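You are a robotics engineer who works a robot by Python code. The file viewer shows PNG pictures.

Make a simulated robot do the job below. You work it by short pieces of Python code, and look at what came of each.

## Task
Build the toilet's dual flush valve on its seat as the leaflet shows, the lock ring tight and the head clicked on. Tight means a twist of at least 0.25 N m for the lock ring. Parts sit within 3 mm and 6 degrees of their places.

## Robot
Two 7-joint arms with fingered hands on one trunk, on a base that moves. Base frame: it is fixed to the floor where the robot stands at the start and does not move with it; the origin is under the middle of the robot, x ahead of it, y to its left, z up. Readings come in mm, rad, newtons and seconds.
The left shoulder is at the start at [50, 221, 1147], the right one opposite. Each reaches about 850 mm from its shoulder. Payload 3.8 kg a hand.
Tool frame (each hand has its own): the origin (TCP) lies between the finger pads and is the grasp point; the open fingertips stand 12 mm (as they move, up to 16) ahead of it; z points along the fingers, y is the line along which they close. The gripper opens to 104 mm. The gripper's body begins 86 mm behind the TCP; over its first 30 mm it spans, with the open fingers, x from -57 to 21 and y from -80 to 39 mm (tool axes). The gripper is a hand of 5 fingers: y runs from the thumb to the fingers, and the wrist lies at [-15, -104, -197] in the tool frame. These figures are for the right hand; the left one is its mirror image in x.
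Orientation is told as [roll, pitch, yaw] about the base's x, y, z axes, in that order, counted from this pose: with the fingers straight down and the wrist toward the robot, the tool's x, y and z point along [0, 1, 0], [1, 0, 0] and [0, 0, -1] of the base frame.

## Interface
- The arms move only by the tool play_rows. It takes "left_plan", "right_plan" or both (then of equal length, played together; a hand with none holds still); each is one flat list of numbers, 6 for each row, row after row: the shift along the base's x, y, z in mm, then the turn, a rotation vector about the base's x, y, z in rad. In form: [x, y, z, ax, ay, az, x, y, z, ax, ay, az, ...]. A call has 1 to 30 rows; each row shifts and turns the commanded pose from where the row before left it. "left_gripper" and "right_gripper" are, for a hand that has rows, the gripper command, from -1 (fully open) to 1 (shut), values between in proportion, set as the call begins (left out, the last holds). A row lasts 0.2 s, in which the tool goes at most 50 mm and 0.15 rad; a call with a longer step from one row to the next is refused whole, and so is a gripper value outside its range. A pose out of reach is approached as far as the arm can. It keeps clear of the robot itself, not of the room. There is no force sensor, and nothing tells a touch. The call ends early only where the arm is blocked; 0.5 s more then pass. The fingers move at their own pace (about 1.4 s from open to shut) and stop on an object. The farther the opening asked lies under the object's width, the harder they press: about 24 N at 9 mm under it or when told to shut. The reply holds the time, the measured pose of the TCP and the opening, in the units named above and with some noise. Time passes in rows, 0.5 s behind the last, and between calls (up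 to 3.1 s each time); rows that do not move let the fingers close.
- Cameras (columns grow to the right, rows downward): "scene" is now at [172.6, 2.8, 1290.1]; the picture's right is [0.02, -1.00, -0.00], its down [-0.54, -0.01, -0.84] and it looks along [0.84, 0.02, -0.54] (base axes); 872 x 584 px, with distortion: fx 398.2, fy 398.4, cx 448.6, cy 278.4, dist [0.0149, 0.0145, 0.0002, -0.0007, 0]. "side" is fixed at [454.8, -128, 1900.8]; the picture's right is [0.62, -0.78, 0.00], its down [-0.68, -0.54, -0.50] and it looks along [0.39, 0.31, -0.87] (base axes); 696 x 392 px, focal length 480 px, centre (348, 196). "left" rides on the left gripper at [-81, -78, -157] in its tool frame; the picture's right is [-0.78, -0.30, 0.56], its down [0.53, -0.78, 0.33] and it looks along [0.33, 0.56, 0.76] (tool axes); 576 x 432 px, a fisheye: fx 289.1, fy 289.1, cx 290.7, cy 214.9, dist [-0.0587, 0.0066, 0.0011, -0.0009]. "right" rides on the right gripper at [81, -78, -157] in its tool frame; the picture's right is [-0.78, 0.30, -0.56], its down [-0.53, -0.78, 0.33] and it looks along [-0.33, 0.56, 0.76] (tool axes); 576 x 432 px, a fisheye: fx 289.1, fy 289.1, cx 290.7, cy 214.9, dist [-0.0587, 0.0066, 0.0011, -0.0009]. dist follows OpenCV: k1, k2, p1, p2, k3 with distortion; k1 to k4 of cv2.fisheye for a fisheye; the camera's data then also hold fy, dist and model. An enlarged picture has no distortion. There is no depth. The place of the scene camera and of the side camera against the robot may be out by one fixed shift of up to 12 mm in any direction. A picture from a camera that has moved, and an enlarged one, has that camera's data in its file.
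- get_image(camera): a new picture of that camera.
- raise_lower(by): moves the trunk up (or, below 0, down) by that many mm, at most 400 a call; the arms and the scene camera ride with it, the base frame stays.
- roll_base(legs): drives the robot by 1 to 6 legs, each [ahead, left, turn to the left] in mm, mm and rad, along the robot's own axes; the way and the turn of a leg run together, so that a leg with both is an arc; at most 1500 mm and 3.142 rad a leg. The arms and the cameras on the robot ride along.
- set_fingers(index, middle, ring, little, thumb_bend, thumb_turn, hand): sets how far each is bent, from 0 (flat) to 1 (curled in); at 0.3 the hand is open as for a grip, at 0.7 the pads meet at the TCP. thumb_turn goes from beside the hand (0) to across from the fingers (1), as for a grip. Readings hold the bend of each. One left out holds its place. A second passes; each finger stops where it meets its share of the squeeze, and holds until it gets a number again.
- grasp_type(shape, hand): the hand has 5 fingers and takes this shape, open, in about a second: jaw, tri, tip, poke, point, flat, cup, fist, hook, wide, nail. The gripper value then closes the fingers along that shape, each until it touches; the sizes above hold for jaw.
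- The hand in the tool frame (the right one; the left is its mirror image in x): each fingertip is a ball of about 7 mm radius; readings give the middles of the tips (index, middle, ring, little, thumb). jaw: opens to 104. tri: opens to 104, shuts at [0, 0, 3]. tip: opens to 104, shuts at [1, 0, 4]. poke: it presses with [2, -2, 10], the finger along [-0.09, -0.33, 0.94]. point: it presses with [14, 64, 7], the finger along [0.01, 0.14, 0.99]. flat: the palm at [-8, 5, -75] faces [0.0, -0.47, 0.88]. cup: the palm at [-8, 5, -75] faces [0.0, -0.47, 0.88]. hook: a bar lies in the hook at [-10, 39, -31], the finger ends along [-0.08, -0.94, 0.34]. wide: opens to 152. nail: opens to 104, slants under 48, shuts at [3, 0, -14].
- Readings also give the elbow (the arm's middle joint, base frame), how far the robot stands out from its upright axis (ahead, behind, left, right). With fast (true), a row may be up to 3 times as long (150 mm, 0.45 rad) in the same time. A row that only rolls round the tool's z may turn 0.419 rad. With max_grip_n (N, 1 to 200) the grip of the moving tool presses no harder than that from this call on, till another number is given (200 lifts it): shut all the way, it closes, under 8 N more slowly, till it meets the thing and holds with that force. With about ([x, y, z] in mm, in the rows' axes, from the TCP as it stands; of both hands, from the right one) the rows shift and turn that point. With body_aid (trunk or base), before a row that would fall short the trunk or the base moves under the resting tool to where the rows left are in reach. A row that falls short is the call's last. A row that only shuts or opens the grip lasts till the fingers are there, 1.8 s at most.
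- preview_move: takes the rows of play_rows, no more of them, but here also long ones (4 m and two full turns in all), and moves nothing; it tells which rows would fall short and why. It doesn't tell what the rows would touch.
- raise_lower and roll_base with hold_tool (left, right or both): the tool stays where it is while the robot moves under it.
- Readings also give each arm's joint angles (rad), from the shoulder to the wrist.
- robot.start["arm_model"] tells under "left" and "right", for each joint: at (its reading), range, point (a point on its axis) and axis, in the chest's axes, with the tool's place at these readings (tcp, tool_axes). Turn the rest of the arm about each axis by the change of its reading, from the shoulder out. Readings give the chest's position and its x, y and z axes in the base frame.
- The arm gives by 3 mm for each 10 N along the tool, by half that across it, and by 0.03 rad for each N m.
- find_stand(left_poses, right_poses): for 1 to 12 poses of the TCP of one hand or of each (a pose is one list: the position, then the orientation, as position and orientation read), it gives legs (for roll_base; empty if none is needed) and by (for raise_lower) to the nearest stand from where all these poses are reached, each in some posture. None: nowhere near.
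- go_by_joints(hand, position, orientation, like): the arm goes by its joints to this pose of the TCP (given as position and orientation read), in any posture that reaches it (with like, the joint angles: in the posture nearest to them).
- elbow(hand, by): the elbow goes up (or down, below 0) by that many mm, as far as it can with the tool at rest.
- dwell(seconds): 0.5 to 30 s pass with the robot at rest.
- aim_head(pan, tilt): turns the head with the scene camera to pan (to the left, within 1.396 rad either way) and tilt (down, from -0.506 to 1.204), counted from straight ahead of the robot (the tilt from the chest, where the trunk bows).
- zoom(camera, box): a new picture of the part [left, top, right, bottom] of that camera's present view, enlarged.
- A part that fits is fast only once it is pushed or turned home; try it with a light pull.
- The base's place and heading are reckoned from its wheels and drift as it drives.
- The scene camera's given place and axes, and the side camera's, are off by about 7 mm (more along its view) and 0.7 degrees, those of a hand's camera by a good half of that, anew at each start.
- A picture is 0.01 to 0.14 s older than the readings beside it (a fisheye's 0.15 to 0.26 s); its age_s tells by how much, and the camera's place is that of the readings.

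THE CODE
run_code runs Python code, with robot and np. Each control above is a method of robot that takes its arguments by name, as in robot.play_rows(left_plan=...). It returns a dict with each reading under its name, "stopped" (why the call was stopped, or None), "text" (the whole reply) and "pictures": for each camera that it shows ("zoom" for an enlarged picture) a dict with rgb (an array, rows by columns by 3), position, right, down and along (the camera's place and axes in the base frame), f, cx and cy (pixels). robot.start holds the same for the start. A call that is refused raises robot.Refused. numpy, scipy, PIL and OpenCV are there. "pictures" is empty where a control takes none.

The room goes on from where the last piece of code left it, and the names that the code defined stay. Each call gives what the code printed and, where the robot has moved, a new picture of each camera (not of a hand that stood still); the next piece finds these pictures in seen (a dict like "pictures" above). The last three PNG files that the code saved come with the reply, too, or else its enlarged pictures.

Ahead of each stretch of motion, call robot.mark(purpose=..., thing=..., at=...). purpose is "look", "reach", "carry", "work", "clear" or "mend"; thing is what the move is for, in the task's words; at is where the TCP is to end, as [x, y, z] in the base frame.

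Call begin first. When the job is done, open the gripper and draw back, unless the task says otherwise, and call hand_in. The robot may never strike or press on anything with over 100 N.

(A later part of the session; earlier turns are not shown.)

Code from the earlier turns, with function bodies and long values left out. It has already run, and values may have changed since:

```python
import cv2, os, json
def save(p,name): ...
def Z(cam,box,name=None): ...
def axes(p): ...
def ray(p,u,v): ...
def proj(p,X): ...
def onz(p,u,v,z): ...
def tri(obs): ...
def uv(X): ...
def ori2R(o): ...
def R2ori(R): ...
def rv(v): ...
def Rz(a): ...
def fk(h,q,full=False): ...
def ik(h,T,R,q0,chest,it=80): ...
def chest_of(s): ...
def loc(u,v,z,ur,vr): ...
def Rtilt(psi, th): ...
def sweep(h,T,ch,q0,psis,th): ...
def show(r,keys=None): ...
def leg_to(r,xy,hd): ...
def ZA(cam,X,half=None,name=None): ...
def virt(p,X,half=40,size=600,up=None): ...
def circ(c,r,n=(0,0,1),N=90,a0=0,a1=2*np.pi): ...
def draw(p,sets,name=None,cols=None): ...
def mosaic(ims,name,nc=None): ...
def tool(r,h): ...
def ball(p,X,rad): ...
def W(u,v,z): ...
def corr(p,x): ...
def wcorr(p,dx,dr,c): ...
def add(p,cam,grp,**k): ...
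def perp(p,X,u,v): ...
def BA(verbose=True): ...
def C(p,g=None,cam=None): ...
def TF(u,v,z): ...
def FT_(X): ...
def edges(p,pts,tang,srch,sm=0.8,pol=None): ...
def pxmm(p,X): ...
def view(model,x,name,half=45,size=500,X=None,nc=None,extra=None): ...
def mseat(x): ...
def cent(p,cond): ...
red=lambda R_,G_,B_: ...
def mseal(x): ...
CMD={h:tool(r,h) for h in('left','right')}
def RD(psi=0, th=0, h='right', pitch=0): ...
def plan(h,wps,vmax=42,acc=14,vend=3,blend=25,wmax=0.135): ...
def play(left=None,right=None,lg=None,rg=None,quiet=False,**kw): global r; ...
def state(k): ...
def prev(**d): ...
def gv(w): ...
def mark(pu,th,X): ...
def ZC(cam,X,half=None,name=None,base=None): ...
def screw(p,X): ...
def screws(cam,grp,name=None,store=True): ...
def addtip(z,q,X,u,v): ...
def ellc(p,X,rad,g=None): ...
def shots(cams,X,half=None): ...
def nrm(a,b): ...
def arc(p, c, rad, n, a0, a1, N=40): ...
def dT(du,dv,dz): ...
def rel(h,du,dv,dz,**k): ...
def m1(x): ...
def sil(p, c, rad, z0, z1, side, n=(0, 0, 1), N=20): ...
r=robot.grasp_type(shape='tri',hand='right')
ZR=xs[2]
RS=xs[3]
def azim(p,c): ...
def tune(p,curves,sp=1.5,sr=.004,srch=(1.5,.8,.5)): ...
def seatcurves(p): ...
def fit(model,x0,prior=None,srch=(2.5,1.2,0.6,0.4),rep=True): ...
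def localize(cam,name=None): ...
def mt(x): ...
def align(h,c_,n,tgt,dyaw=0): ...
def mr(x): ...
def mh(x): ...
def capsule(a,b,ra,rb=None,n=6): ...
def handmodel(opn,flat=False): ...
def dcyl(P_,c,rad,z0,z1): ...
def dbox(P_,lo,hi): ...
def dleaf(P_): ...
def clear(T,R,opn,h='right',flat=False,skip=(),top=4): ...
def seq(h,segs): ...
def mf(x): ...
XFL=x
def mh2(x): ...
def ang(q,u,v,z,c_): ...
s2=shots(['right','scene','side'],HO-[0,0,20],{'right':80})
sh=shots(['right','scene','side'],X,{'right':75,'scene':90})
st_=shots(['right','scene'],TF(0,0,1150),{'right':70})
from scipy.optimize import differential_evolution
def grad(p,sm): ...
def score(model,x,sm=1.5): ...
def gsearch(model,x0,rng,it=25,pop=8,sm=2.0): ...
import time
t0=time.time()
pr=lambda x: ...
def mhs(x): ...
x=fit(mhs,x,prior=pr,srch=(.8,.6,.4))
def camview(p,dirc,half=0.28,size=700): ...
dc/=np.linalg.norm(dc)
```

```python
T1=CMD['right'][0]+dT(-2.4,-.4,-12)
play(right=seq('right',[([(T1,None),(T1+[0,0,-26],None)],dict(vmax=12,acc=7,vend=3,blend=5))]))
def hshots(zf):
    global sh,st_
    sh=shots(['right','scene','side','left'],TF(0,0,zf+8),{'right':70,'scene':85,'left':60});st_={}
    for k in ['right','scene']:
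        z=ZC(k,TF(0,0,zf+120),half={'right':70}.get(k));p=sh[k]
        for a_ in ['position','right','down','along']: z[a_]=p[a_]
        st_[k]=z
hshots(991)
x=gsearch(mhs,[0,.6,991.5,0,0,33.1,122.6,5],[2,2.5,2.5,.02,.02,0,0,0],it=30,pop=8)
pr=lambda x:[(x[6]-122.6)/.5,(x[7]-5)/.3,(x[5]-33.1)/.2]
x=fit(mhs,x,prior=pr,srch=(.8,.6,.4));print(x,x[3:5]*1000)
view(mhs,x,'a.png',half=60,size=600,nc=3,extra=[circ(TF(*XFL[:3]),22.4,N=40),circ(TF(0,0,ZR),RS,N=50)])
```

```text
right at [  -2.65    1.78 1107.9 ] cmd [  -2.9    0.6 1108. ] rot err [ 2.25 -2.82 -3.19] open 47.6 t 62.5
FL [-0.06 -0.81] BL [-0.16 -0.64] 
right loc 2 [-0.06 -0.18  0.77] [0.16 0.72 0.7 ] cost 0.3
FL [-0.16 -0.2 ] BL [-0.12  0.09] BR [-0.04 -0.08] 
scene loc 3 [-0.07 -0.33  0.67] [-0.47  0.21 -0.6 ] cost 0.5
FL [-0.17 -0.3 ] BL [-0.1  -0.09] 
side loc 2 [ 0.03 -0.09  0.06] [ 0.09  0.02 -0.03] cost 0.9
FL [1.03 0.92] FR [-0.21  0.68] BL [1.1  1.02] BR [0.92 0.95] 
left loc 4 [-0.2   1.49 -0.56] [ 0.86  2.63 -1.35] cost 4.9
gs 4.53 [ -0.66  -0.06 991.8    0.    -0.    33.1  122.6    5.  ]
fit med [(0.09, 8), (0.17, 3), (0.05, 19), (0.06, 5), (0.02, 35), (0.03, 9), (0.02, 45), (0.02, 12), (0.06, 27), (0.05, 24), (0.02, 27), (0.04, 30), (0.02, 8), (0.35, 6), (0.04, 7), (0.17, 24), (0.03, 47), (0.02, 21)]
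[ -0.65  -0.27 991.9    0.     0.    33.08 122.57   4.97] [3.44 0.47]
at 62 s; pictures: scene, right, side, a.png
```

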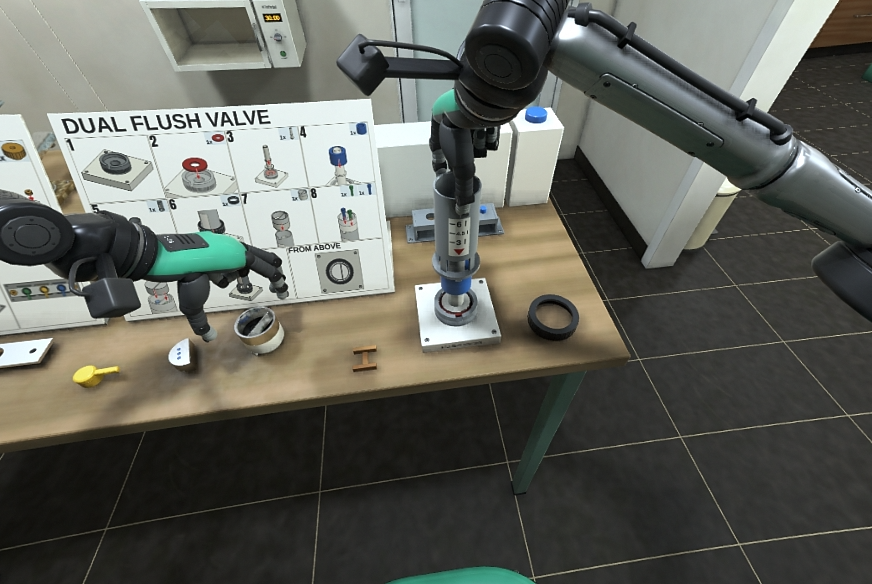

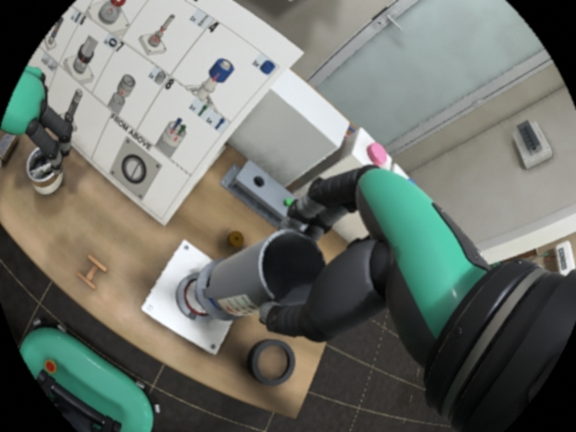

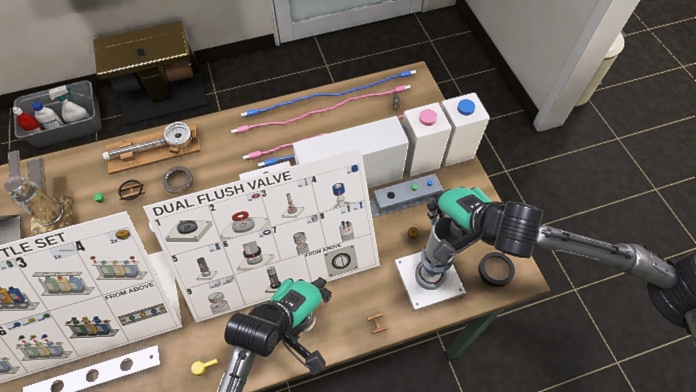

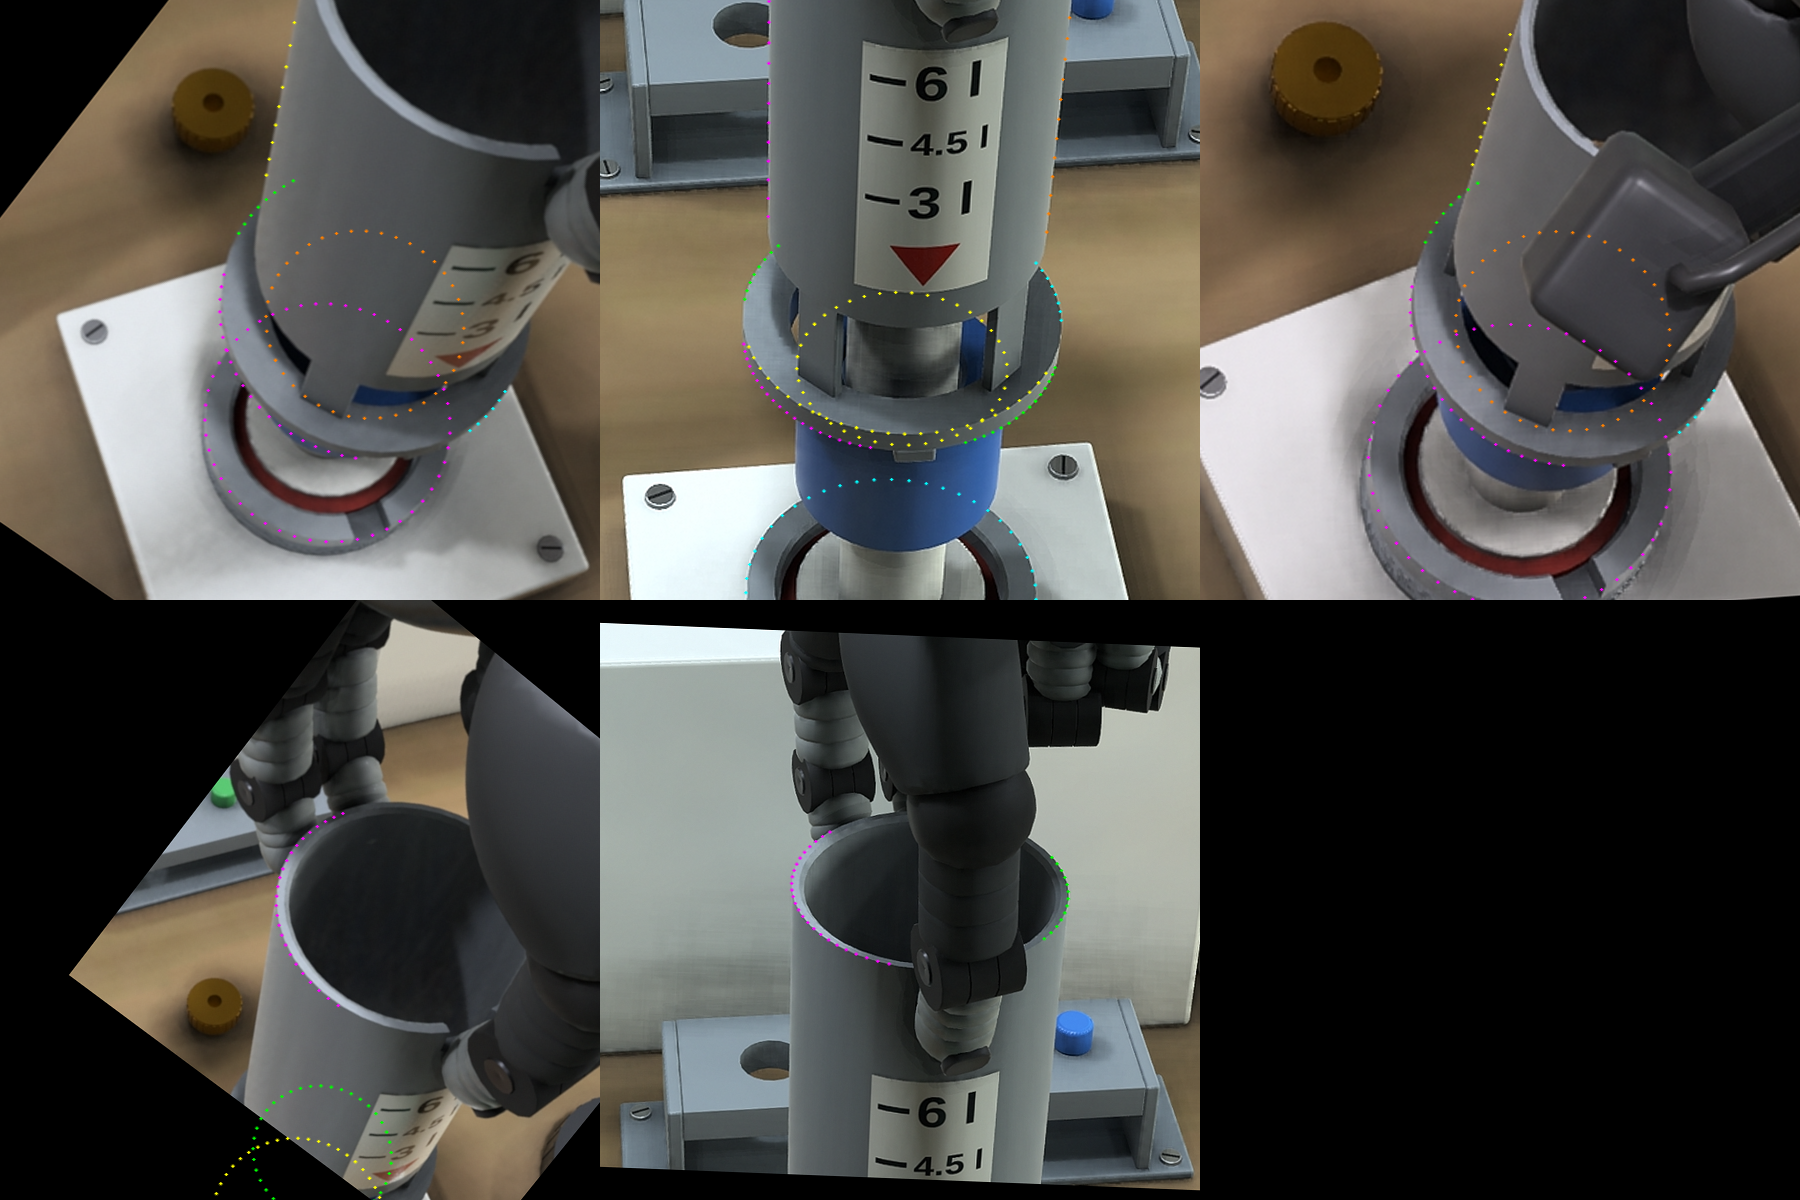

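```python
T1=CMD['right'][0]+dT(.7,.7,-4)
play(right=seq('right',[([(T1,None)],dict(vmax=4,acc=6,vend=4)),([(T1+[0,0,-14],None)],dict(vmax=5,acc=7,vend=5)),([(T1+[0,0,-71],None)],dict(vmax=13,acc=8,vend=3))]))
hshots(917)
x=gsearch(mhs,[0,.4,917,0,0,33.1,122.6,5],[2,2.5,2.5,.02,.02,0,0,0],it=30,pop=8)
x=fit(mhs,x,prior=pr,srch=(.8,.6,.4));print(x,x[3:5]*1000);XH=x
view(mhs,x,'a.png',half=60,size=600,nc=3,extra=[circ(TF(0,0,ZR),RS,N=50)])
qk=[virt(sh[k],TF(0,-33,905),16,600) for k in ['scene','left']];mosaic([q['rgb'] for q in qk],'b.png')
```

```text
right at [  -1.61    1.26 1031.7 ] cmd [  -2.2    1.3 1033. ] rot err [ 0.09 -1.   -2.19] open 45.5 t 65.3
FL [-0.07 -0.96] BL [-0.18 -1.17] 
right loc 2 [ 0.38 -0.49  0.02] [0.62 1.11 0.92] cost 0.3
FL [-0.23  0.38] BL [-0.19  0.47] BR [-0.27  0.31] 
scene loc 3 [-0.05  0.01 -0.29] [-0.38  0.47 -0.72] cost 0.2
FL [-0.2  -0.27] BL [-0.11 -0.09] 
side loc 2 [ 0.04 -0.09  0.06] [ 0.09  0.03 -0.04] cost 0.8
FL [0.13 1.73] FR [-1.39  1.29] BL [-0.02  1.22] 
left loc 3 [ 0.62  1.55 -1.61] [ 2.05  1.77 -2.82] cost 5.0
gs 3.25 [ -1.9    0.3  916.     0.02  -0.02  33.1  122.6    5.  ]
fit med [(0.12, 7), (0.03, 1), (0.14, 12), (0.12, 3), (0.17, 7), (0.17, 2), (0.04, 8), (0.16, 1), (0.19, 10), (0.06, 17), (0.05, 4), (0.2, 10), (0.17, 5), (0.19, 2), (0.13, 1), (0.18, 7), (0.03, 6), (0.07, 6), (0.09, 4), (0.15, 8), (0.11, 13), (0.12, 4), (0.15, 9), (0.01, 3)]
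[ -2.11   0.39 916.16   0.02  -0.01  33.06 122.5    5.06] [ 22.49 -14.96]
at 65 s; pictures: scene, right, side, a.png, b.png
```

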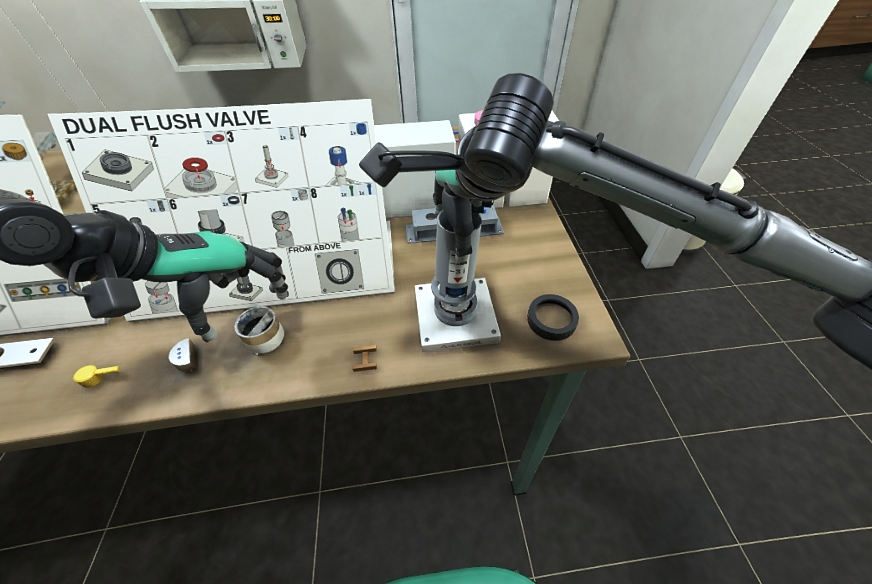

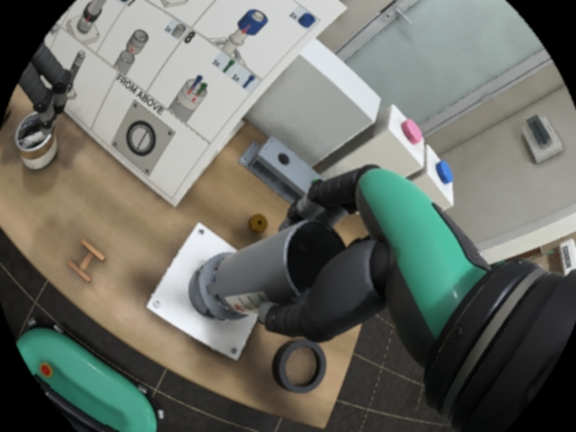

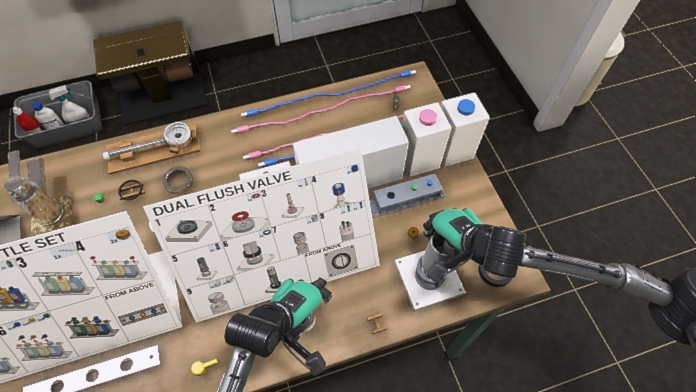

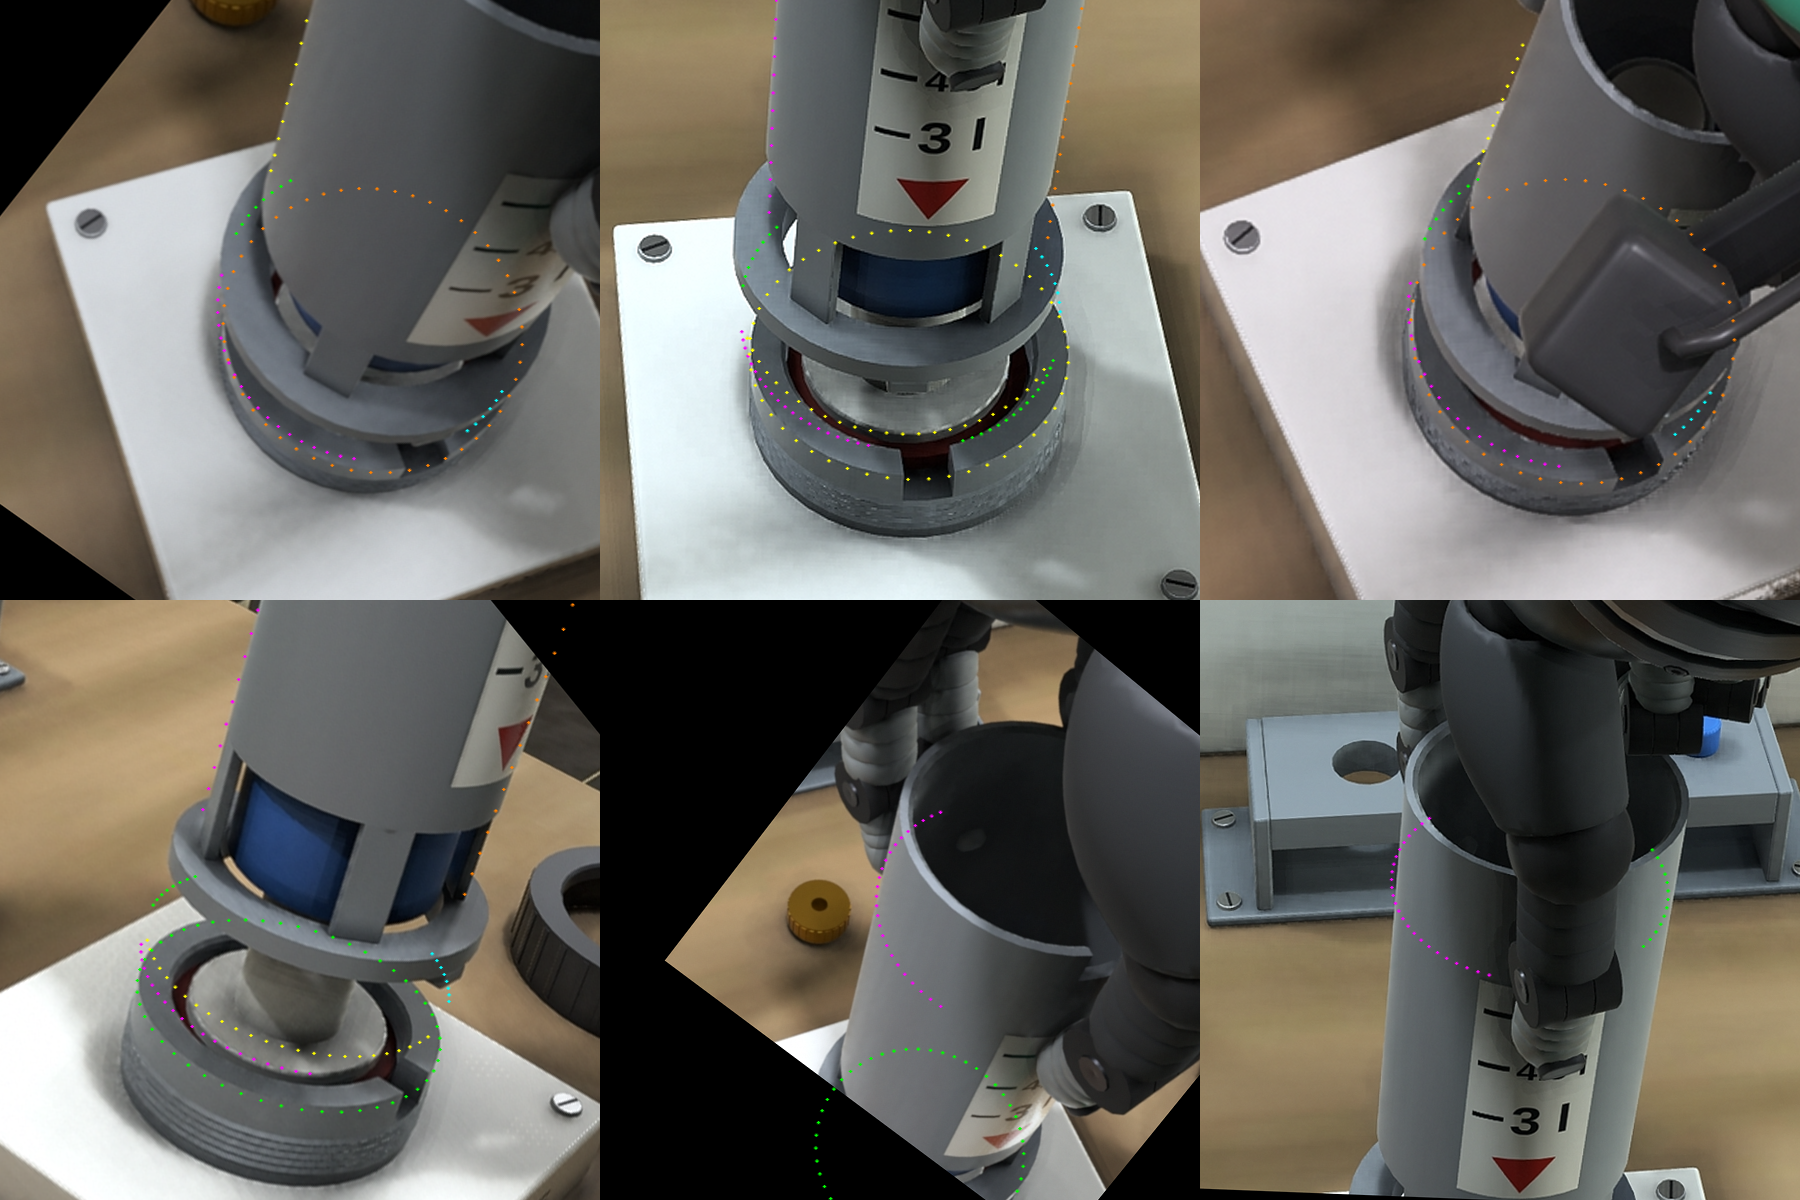

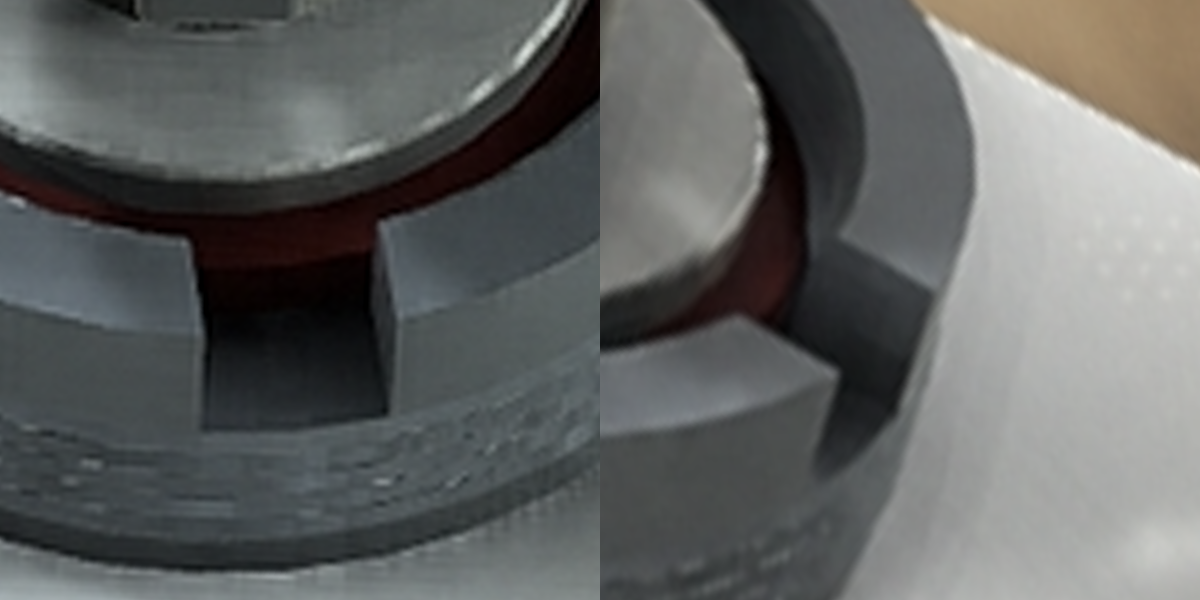

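```python
hshots(940)
x=gsearch(mhs,[-1,.4,941,0,0,33.1,122.6,5],[4,4,6,.06,.06,0,0,0],it=60,pop=10)
x=fit(mhs,x,prior=pr,srch=(.8,.6,.4));print(x,x[3:5]*1000);XH=x
view(mhs,x,'a.png',half=60,size=600,nc=3,extra=[circ(TF(0,0,ZR),RS,N=50),circ(TF(0,0,901),22,N=40)])
print(r['right_fingertips'])
```

```text
FL [-0.06 -0.96] BL [-0.18 -1.17] 
right loc 2 [ 0.38 -0.49  0.03] [0.61 1.12 0.94] cost 0.3
FL [-0.23  0.38] BL [-0.19  0.47] BR [-0.26  0.32] 
scene loc 3 [-0.04  0.01 -0.27] [-0.37  0.46 -0.71] cost 0.2
FL [-0.19 -0.28] BL [-0.11 -0.09] 
side loc 2 [ 0.04 -0.09  0.06] [ 0.09  0.03 -0.04] cost 0.8
FL [0.13 1.73] FR [-1.38  1.29] BL [-0.02  1.22] 
left loc 3 [ 0.62  1.56 -1.62] [ 2.05  1.77 -2.81] cost 5.0
gs 4.54 [ -3.55  -2.22 940.26   0.06   0.02  33.1  122.6    5.  ]
fit med [(0.13, 21), (0.04, 8), (0.1, 19), (0.08, 3), (0.03, 29), (0.03, 14), (0.02, 45), (0.03, 10), (0.03, 30), (0.05, 26), (0.03, 19), (0.08, 27), (0.23, 9), (None, 0), (0.43, 5), (0.02, 30), (0.13, 6), (0.03, 42), (0.03, 11), (0.14, 6), (0.05, 9), (0.05, 38), (0.04, 47), (0.05, 19)]
[ -3.61  -2.01 940.24   0.06   0.01  33.12 122.56   5.  ] [55.49 14.84]
[[9.4, 27.1, 3.8], [-9.2, 27.8, 3.6], [-24.6, -3.6, -66.7], [-36.6, -4.8, -71.1], [0.9, -34.8, 2.6]]
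at 65 s; pictures: a.png
```

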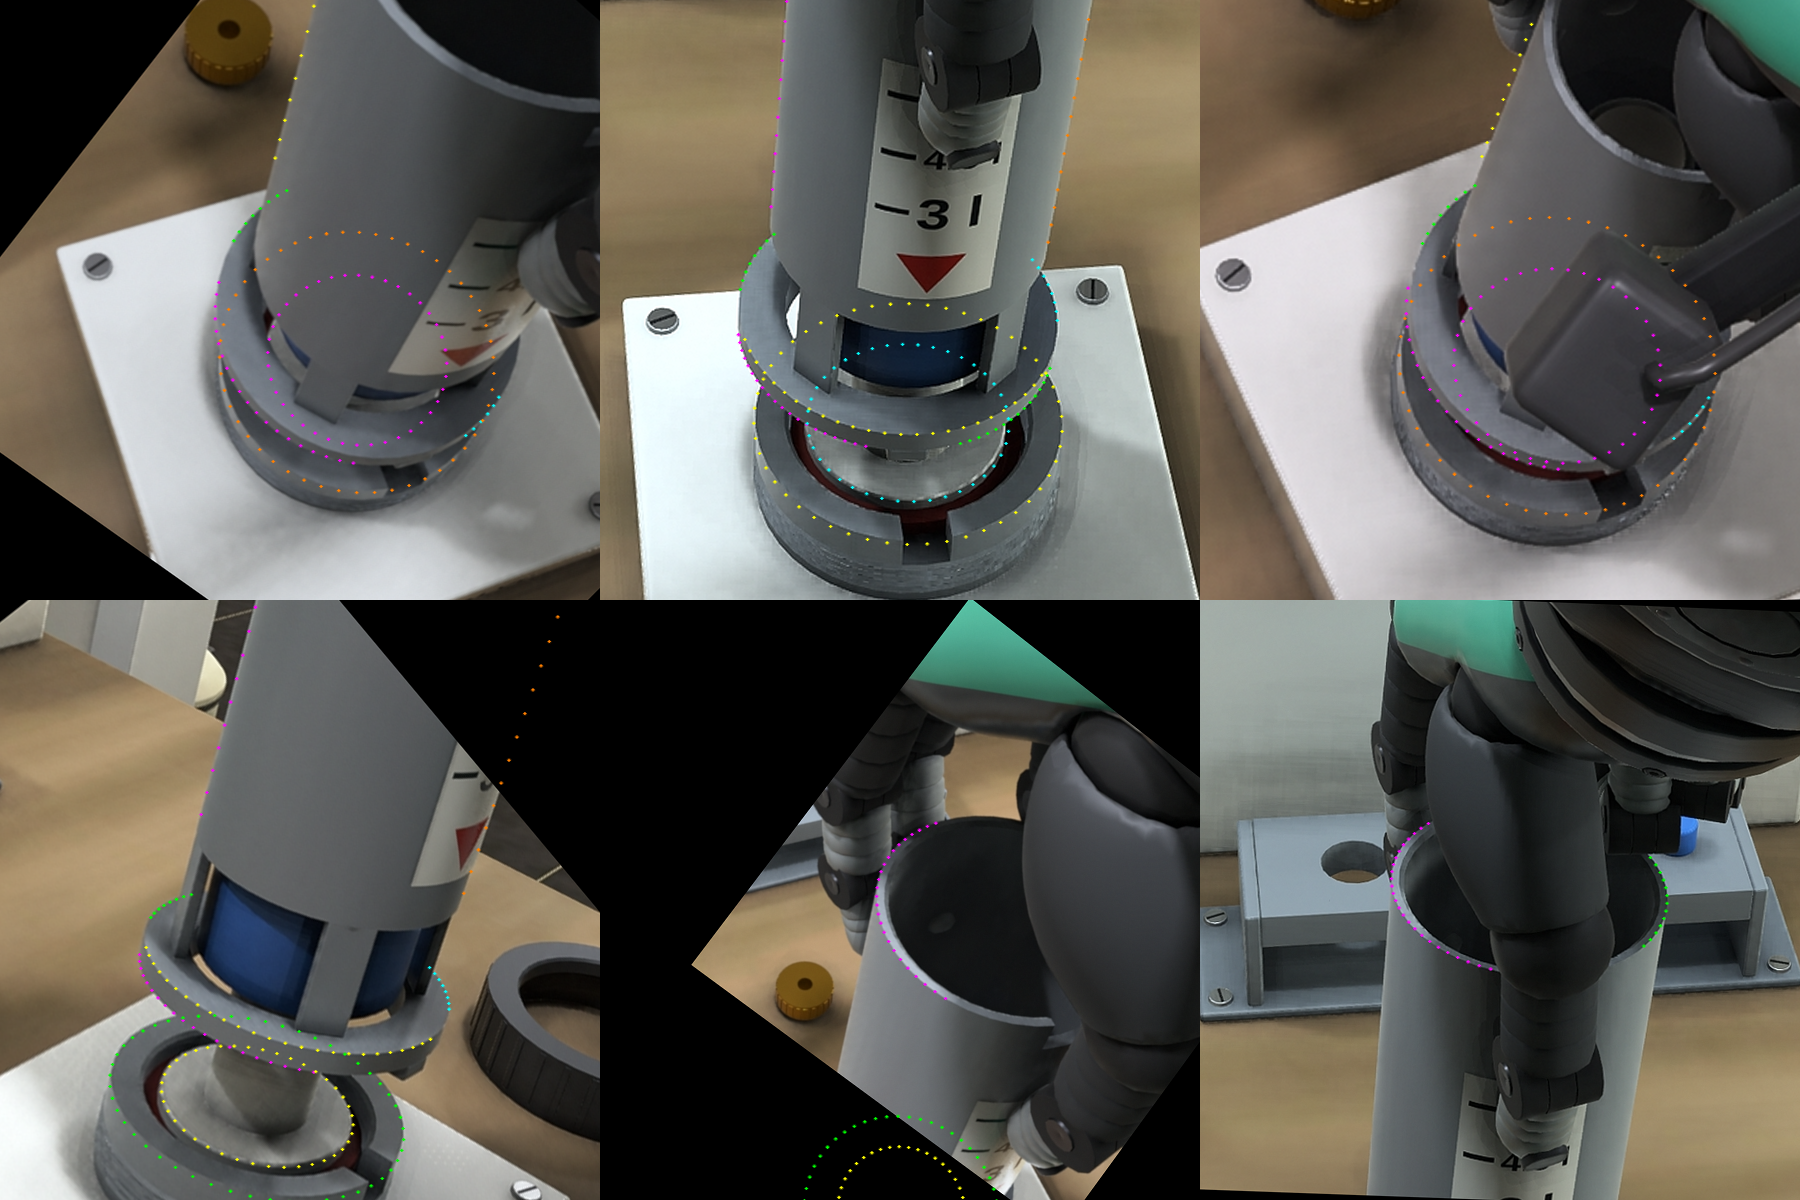

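```python
T1,R1=align('right',TF(*XH[:3]),nrm(*XH[3:5]),TF(0,0.1,934))
play(right=seq('right',[([(T1,R1)],dict(vmax=4,acc=3,wmax=.016,vend=3)),([(T1+[0,0,-15],R1)],dict(vmax=6,acc=6,vend=2))]))
hshots(919)
x=gsearch(mhs,[0,0,920,0,0,33.1,122.6,5],[3,3,4,.04,.04,0,0,0],it=50,pop=10)
x=fit(mhs,x,prior=pr,srch=(.8,.6,.4));print(x,x[3:5]*1000);XH=x
view(mhs,x,'a.png',half=60,size=600,nc=3,extra=[circ(TF(0,0,ZR),RS,N=50)])
qk=[virt(sh[k],TF(0,-33,906),16,600) for k in ['scene','left']];mosaic([q['rgb'] for q in qk],'b.png')
```

```text
right at [  -1.99    3.74 1009.8 ] cmd [  -3.74    2.04 1011.73] rot err [ 2.11 -0.31 -4.48] open 45.8 t 67.3
FL [ 0.35 -2.57] BL [ 0.21 -2.68] 
right loc 2 [ 0.38 -1.36  1.  ] [1.88 1.72 1.73] cost 1.6
FL [-0.07 -0.17] BL [-0.14  0.12] BR [-0.03 -0.04] 
scene loc 3 [-0.25 -0.24  0.61] [-0.37  0.48 -0.26] cost 0.6
FL [-0.19 -0.26] BL [-0.11 -0.09] 
side loc 2 [ 0.04 -0.09  0.05] [ 0.08  0.03 -0.04] cost 0.7
FL [1.11 1.01] FR [-0.28  0.61] BL [1.2  1.02] 
left loc 3 [ 0.13  1.98 -0.69] [ 1.54  2.24 -3.02] cost 5.4
gs 4.36 [ -0.43   1.77 919.41   0.01  -0.    33.1  122.6    5.  ]
fit med [(0.1, 20), (0.13, 2), (None, 0), (None, 0), (0.03, 33), (0.03, 10), (0.02, 44), (0.03, 12), (0.07, 28), (0.03, 22), (0.02, 27), (0.03, 17), (0.03, 13), (0.3, 7), (0.14, 5), (0.15, 18), (0.12, 2), (0.12, 10), (0.17, 6), (0.27, 9), (0.27, 1), (0.16, 22), (0.02, 37), (0.02, 17)]
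[ -0.33   1.54 919.41   0.01  -0.    33.11 122.5    5.01] [ 6.91 -2.34]
at 67 s; pictures: scene, right, side, a.png, b.png
```

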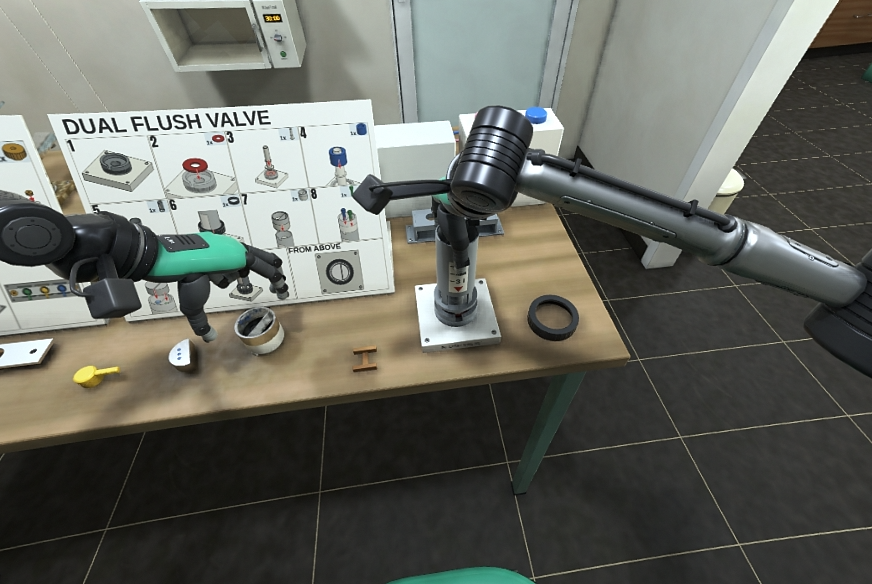

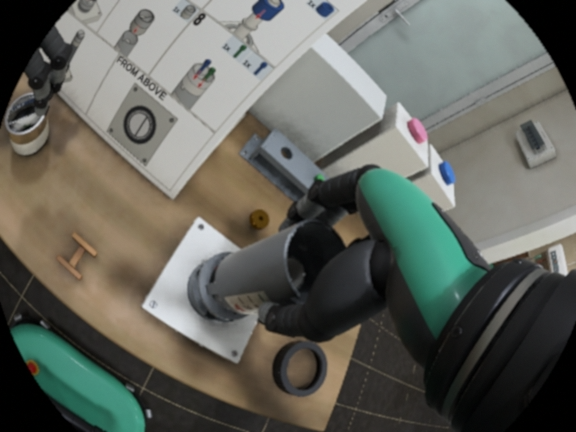

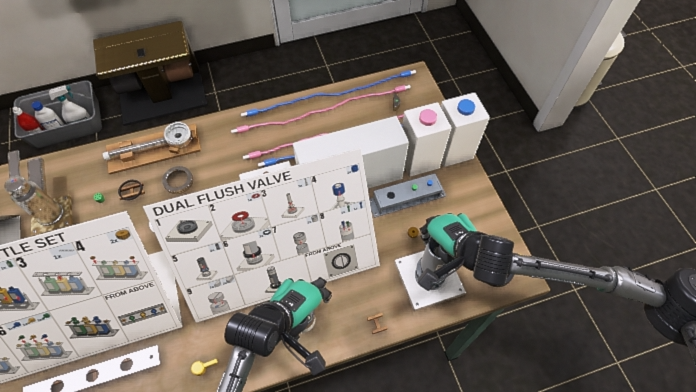

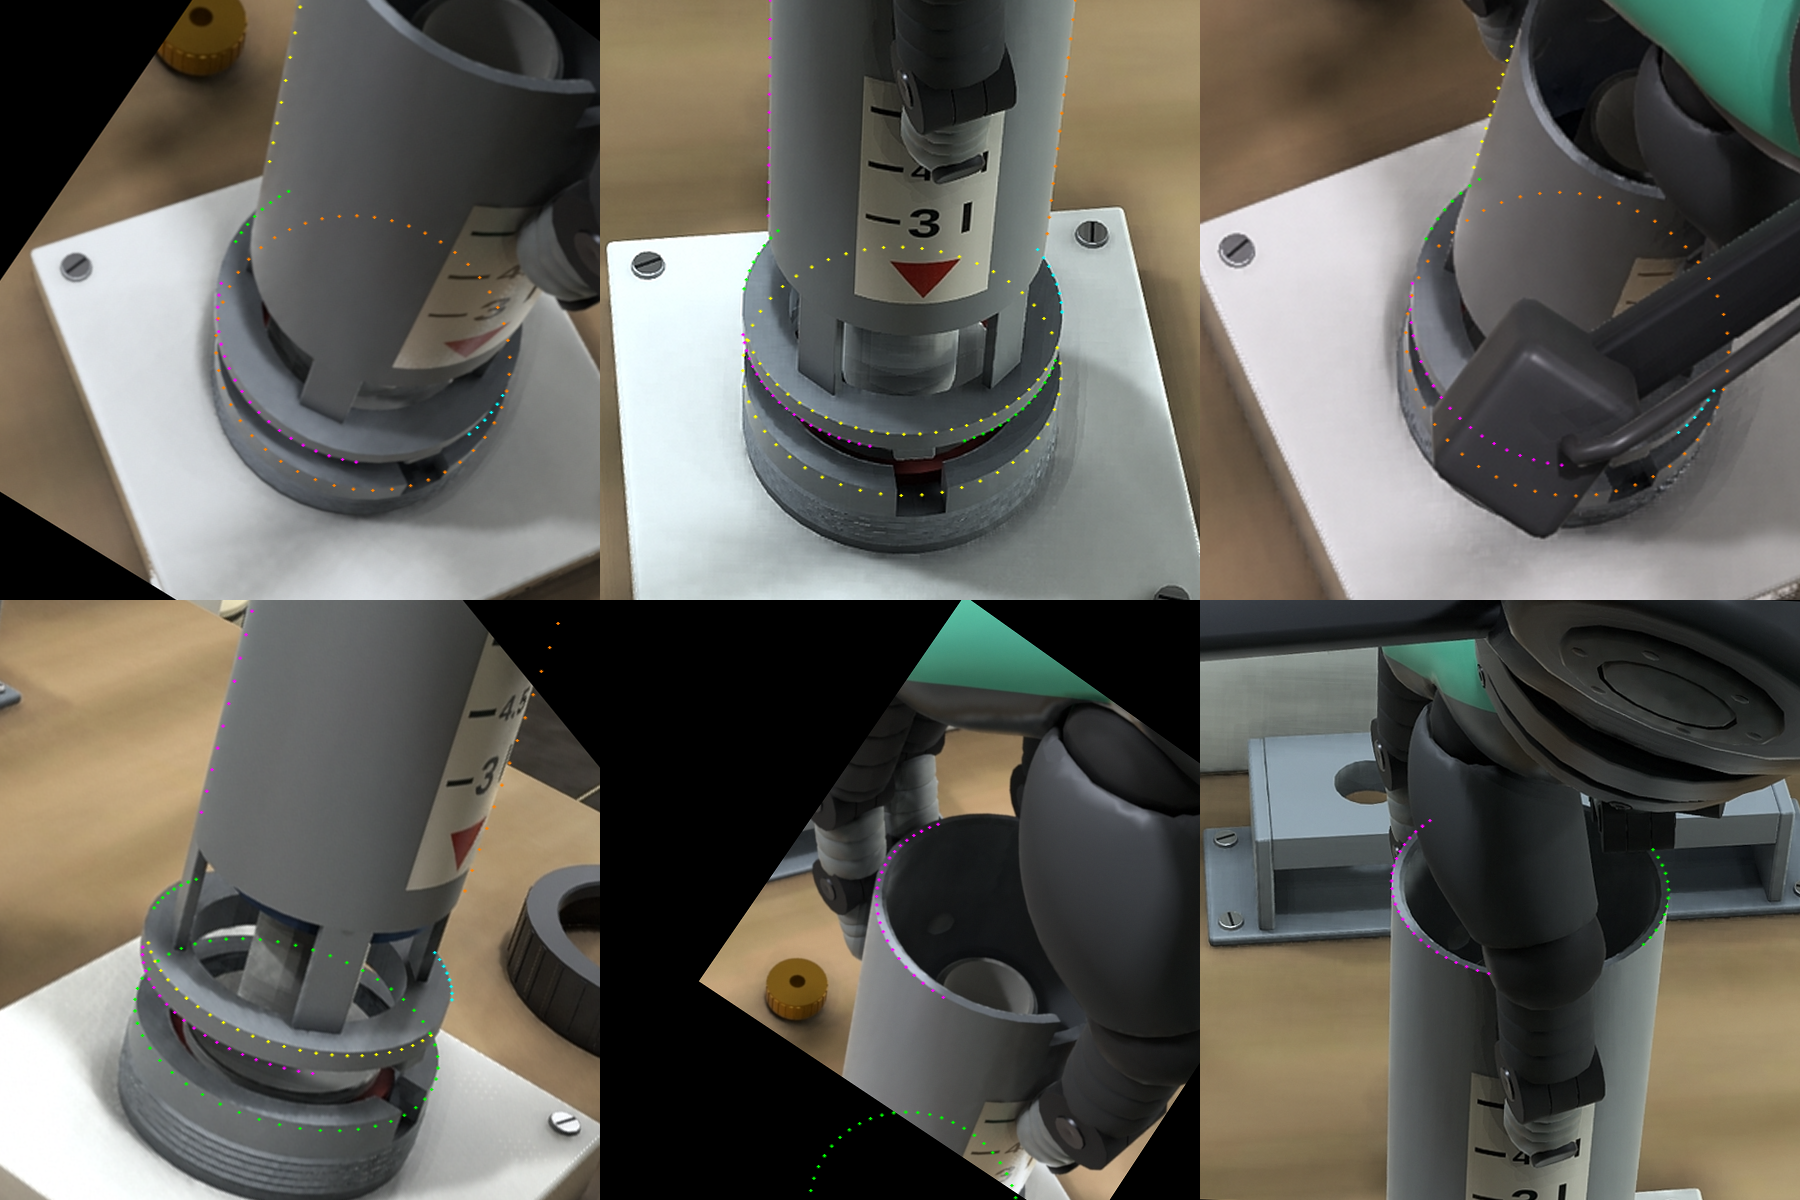

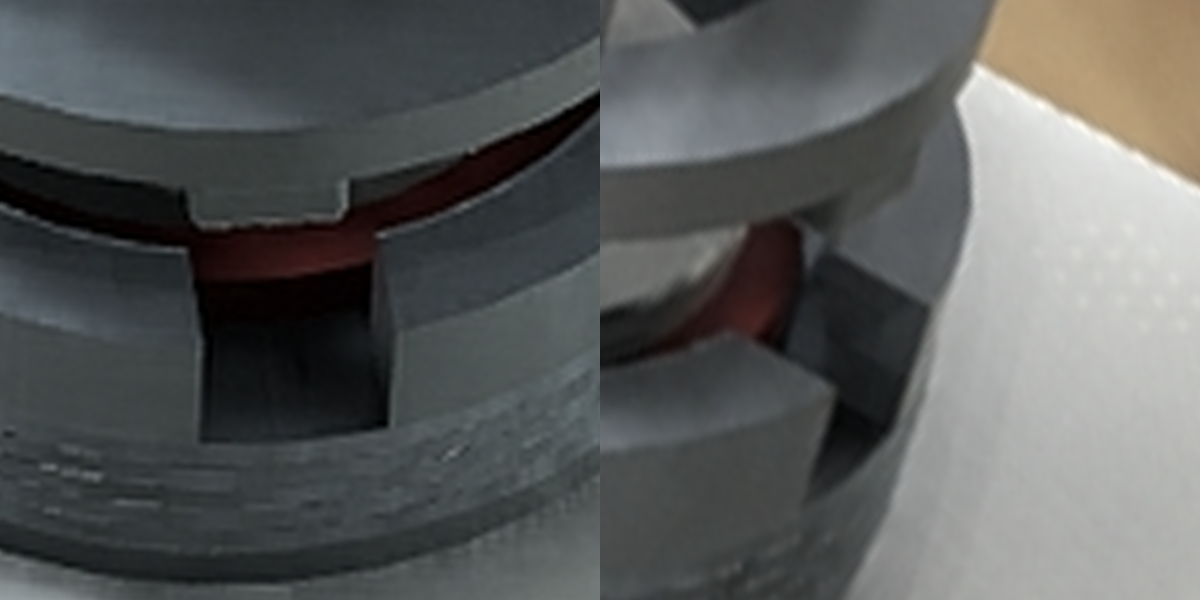

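```python
def oncyl(q,u,v,c_,rad):
    o,d=ray(q,u,v);w=(o-c_)[:2];dd=d[:2];A=dd@dd;B=2*w@dd;Cc=w@w-rad**2;t=(-B-np.sqrt(max(B*B-4*A*Cc,0)))/(2*A)
    X=FT_(o+t*d);e=X-FT_(c_);return X,np.degrees(np.arctan2(e[1],e[0]))
ka=[oncyl(qk[0],u,v,TF(*XH[:3]),33.1) for u,v in[(184,190),(348,180)]];na=[oncyl(qk[0],u,v,TF(0,0,ZR),33.3) for u,v in[(202,344),(397,332)]]
print(ka,na);dy=np.mean([a_[1] for a_ in na])-np.mean([a_[1] for a_ in ka]);print(dy)
T1,R1=align('right',TF(XH[0],1.3,XH[2]),nrm(*XH[3:5]),TF(0,0,915.5),np.radians(dy))
play(right=seq('right',[([(T1,R1)],dict(vmax=3,acc=3,wmax=.02,vend=2)),([(T1+[0,0,-10.5],R1)],dict(vmax=3.5,acc=5,vend=2))]))
hshots(906)
x=gsearch(mhs,[0,0,907,0,0,33.1,122.6,5],[2,2,4,.03,.03,0,0,0],it=40,pop=10)
x=fit(mhs,x,prior=pr,srch=(.8,.6,.4));print(x,x[3:5]*1000);XH=x
qk=[virt(sh[k],TF(0,0,910),45,800) for k in ['scene','left']];mosaic([q['rgb'] for q in qk],'b.png')
```

```text
[(array([ -6.22, -31.03, 913.98]), np.float64(-100.24205518663825)), (array([  2.46, -31.44, 914.21]), np.float64(-85.15654613519169))] [(array([ -5.16, -32.9 , 902.63]), np.float64(-98.91067368931826)), (array([  5.41, -32.86, 902.17]), np.float64(-80.64356347866513))]
2.922182076923278
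right at [ -3.43   0.58 997.9 ] cmd [ -4.09   0.75 997.29] rot err [ 4.08 -0.26 -3.54] open 45.9 t 69.1
FL [-0.09 -0.14] BL [-0.03 -0.03] 
right loc 2 [-0.01  0.02  0.31] [ 0.17 -0.09 -0.41] cost 0.1
FL [-0.17 -0.21] BL [-0.11  0.1 ] BR [-0.   -0.06] 
scene loc 3 [ 0.02 -0.34  0.79] [-0.51  0.05 -0.63] cost 0.5
FL [-0.19 -0.26] BL [-0.11 -0.09] 
side loc 2 [ 0.04 -0.09  0.05] [ 0.09  0.03 -0.04] cost 0.6
FL [1.11 0.91] FR [-0.04  0.5 ] BL [1.28 1.  ] 
left loc 3 [ 0.19  1.86 -0.51] [ 1.22  2.19 -3.44] cost 4.3
gs 3.93 [ -0.58  -0.03 907.35   0.01  -0.    33.1  122.6    5.  ]
fit med [(0.08, 26), (0.15, 1), (0.05, 13), (0.02, 3), (0.13, 10), (0.36, 6), (0.1, 37), (0.03, 11), (0.06, 24), (0.03, 27), (0.09, 24), (0.14, 14), (0.3, 2), (0.41, 5), (0.13, 8), (0.04, 32), (0.06, 9), (0.24, 21), (None, 0), (0.28, 10), (0.04, 20), (0.06, 40), (0.04, 41), (0.05, 23)]
[ -0.15   0.01 907.41   0.    -0.    33.18 122.94   5.2 ] [ 1.91 -3.99]
at 69 s; pictures: scene, right, side, b.png
```

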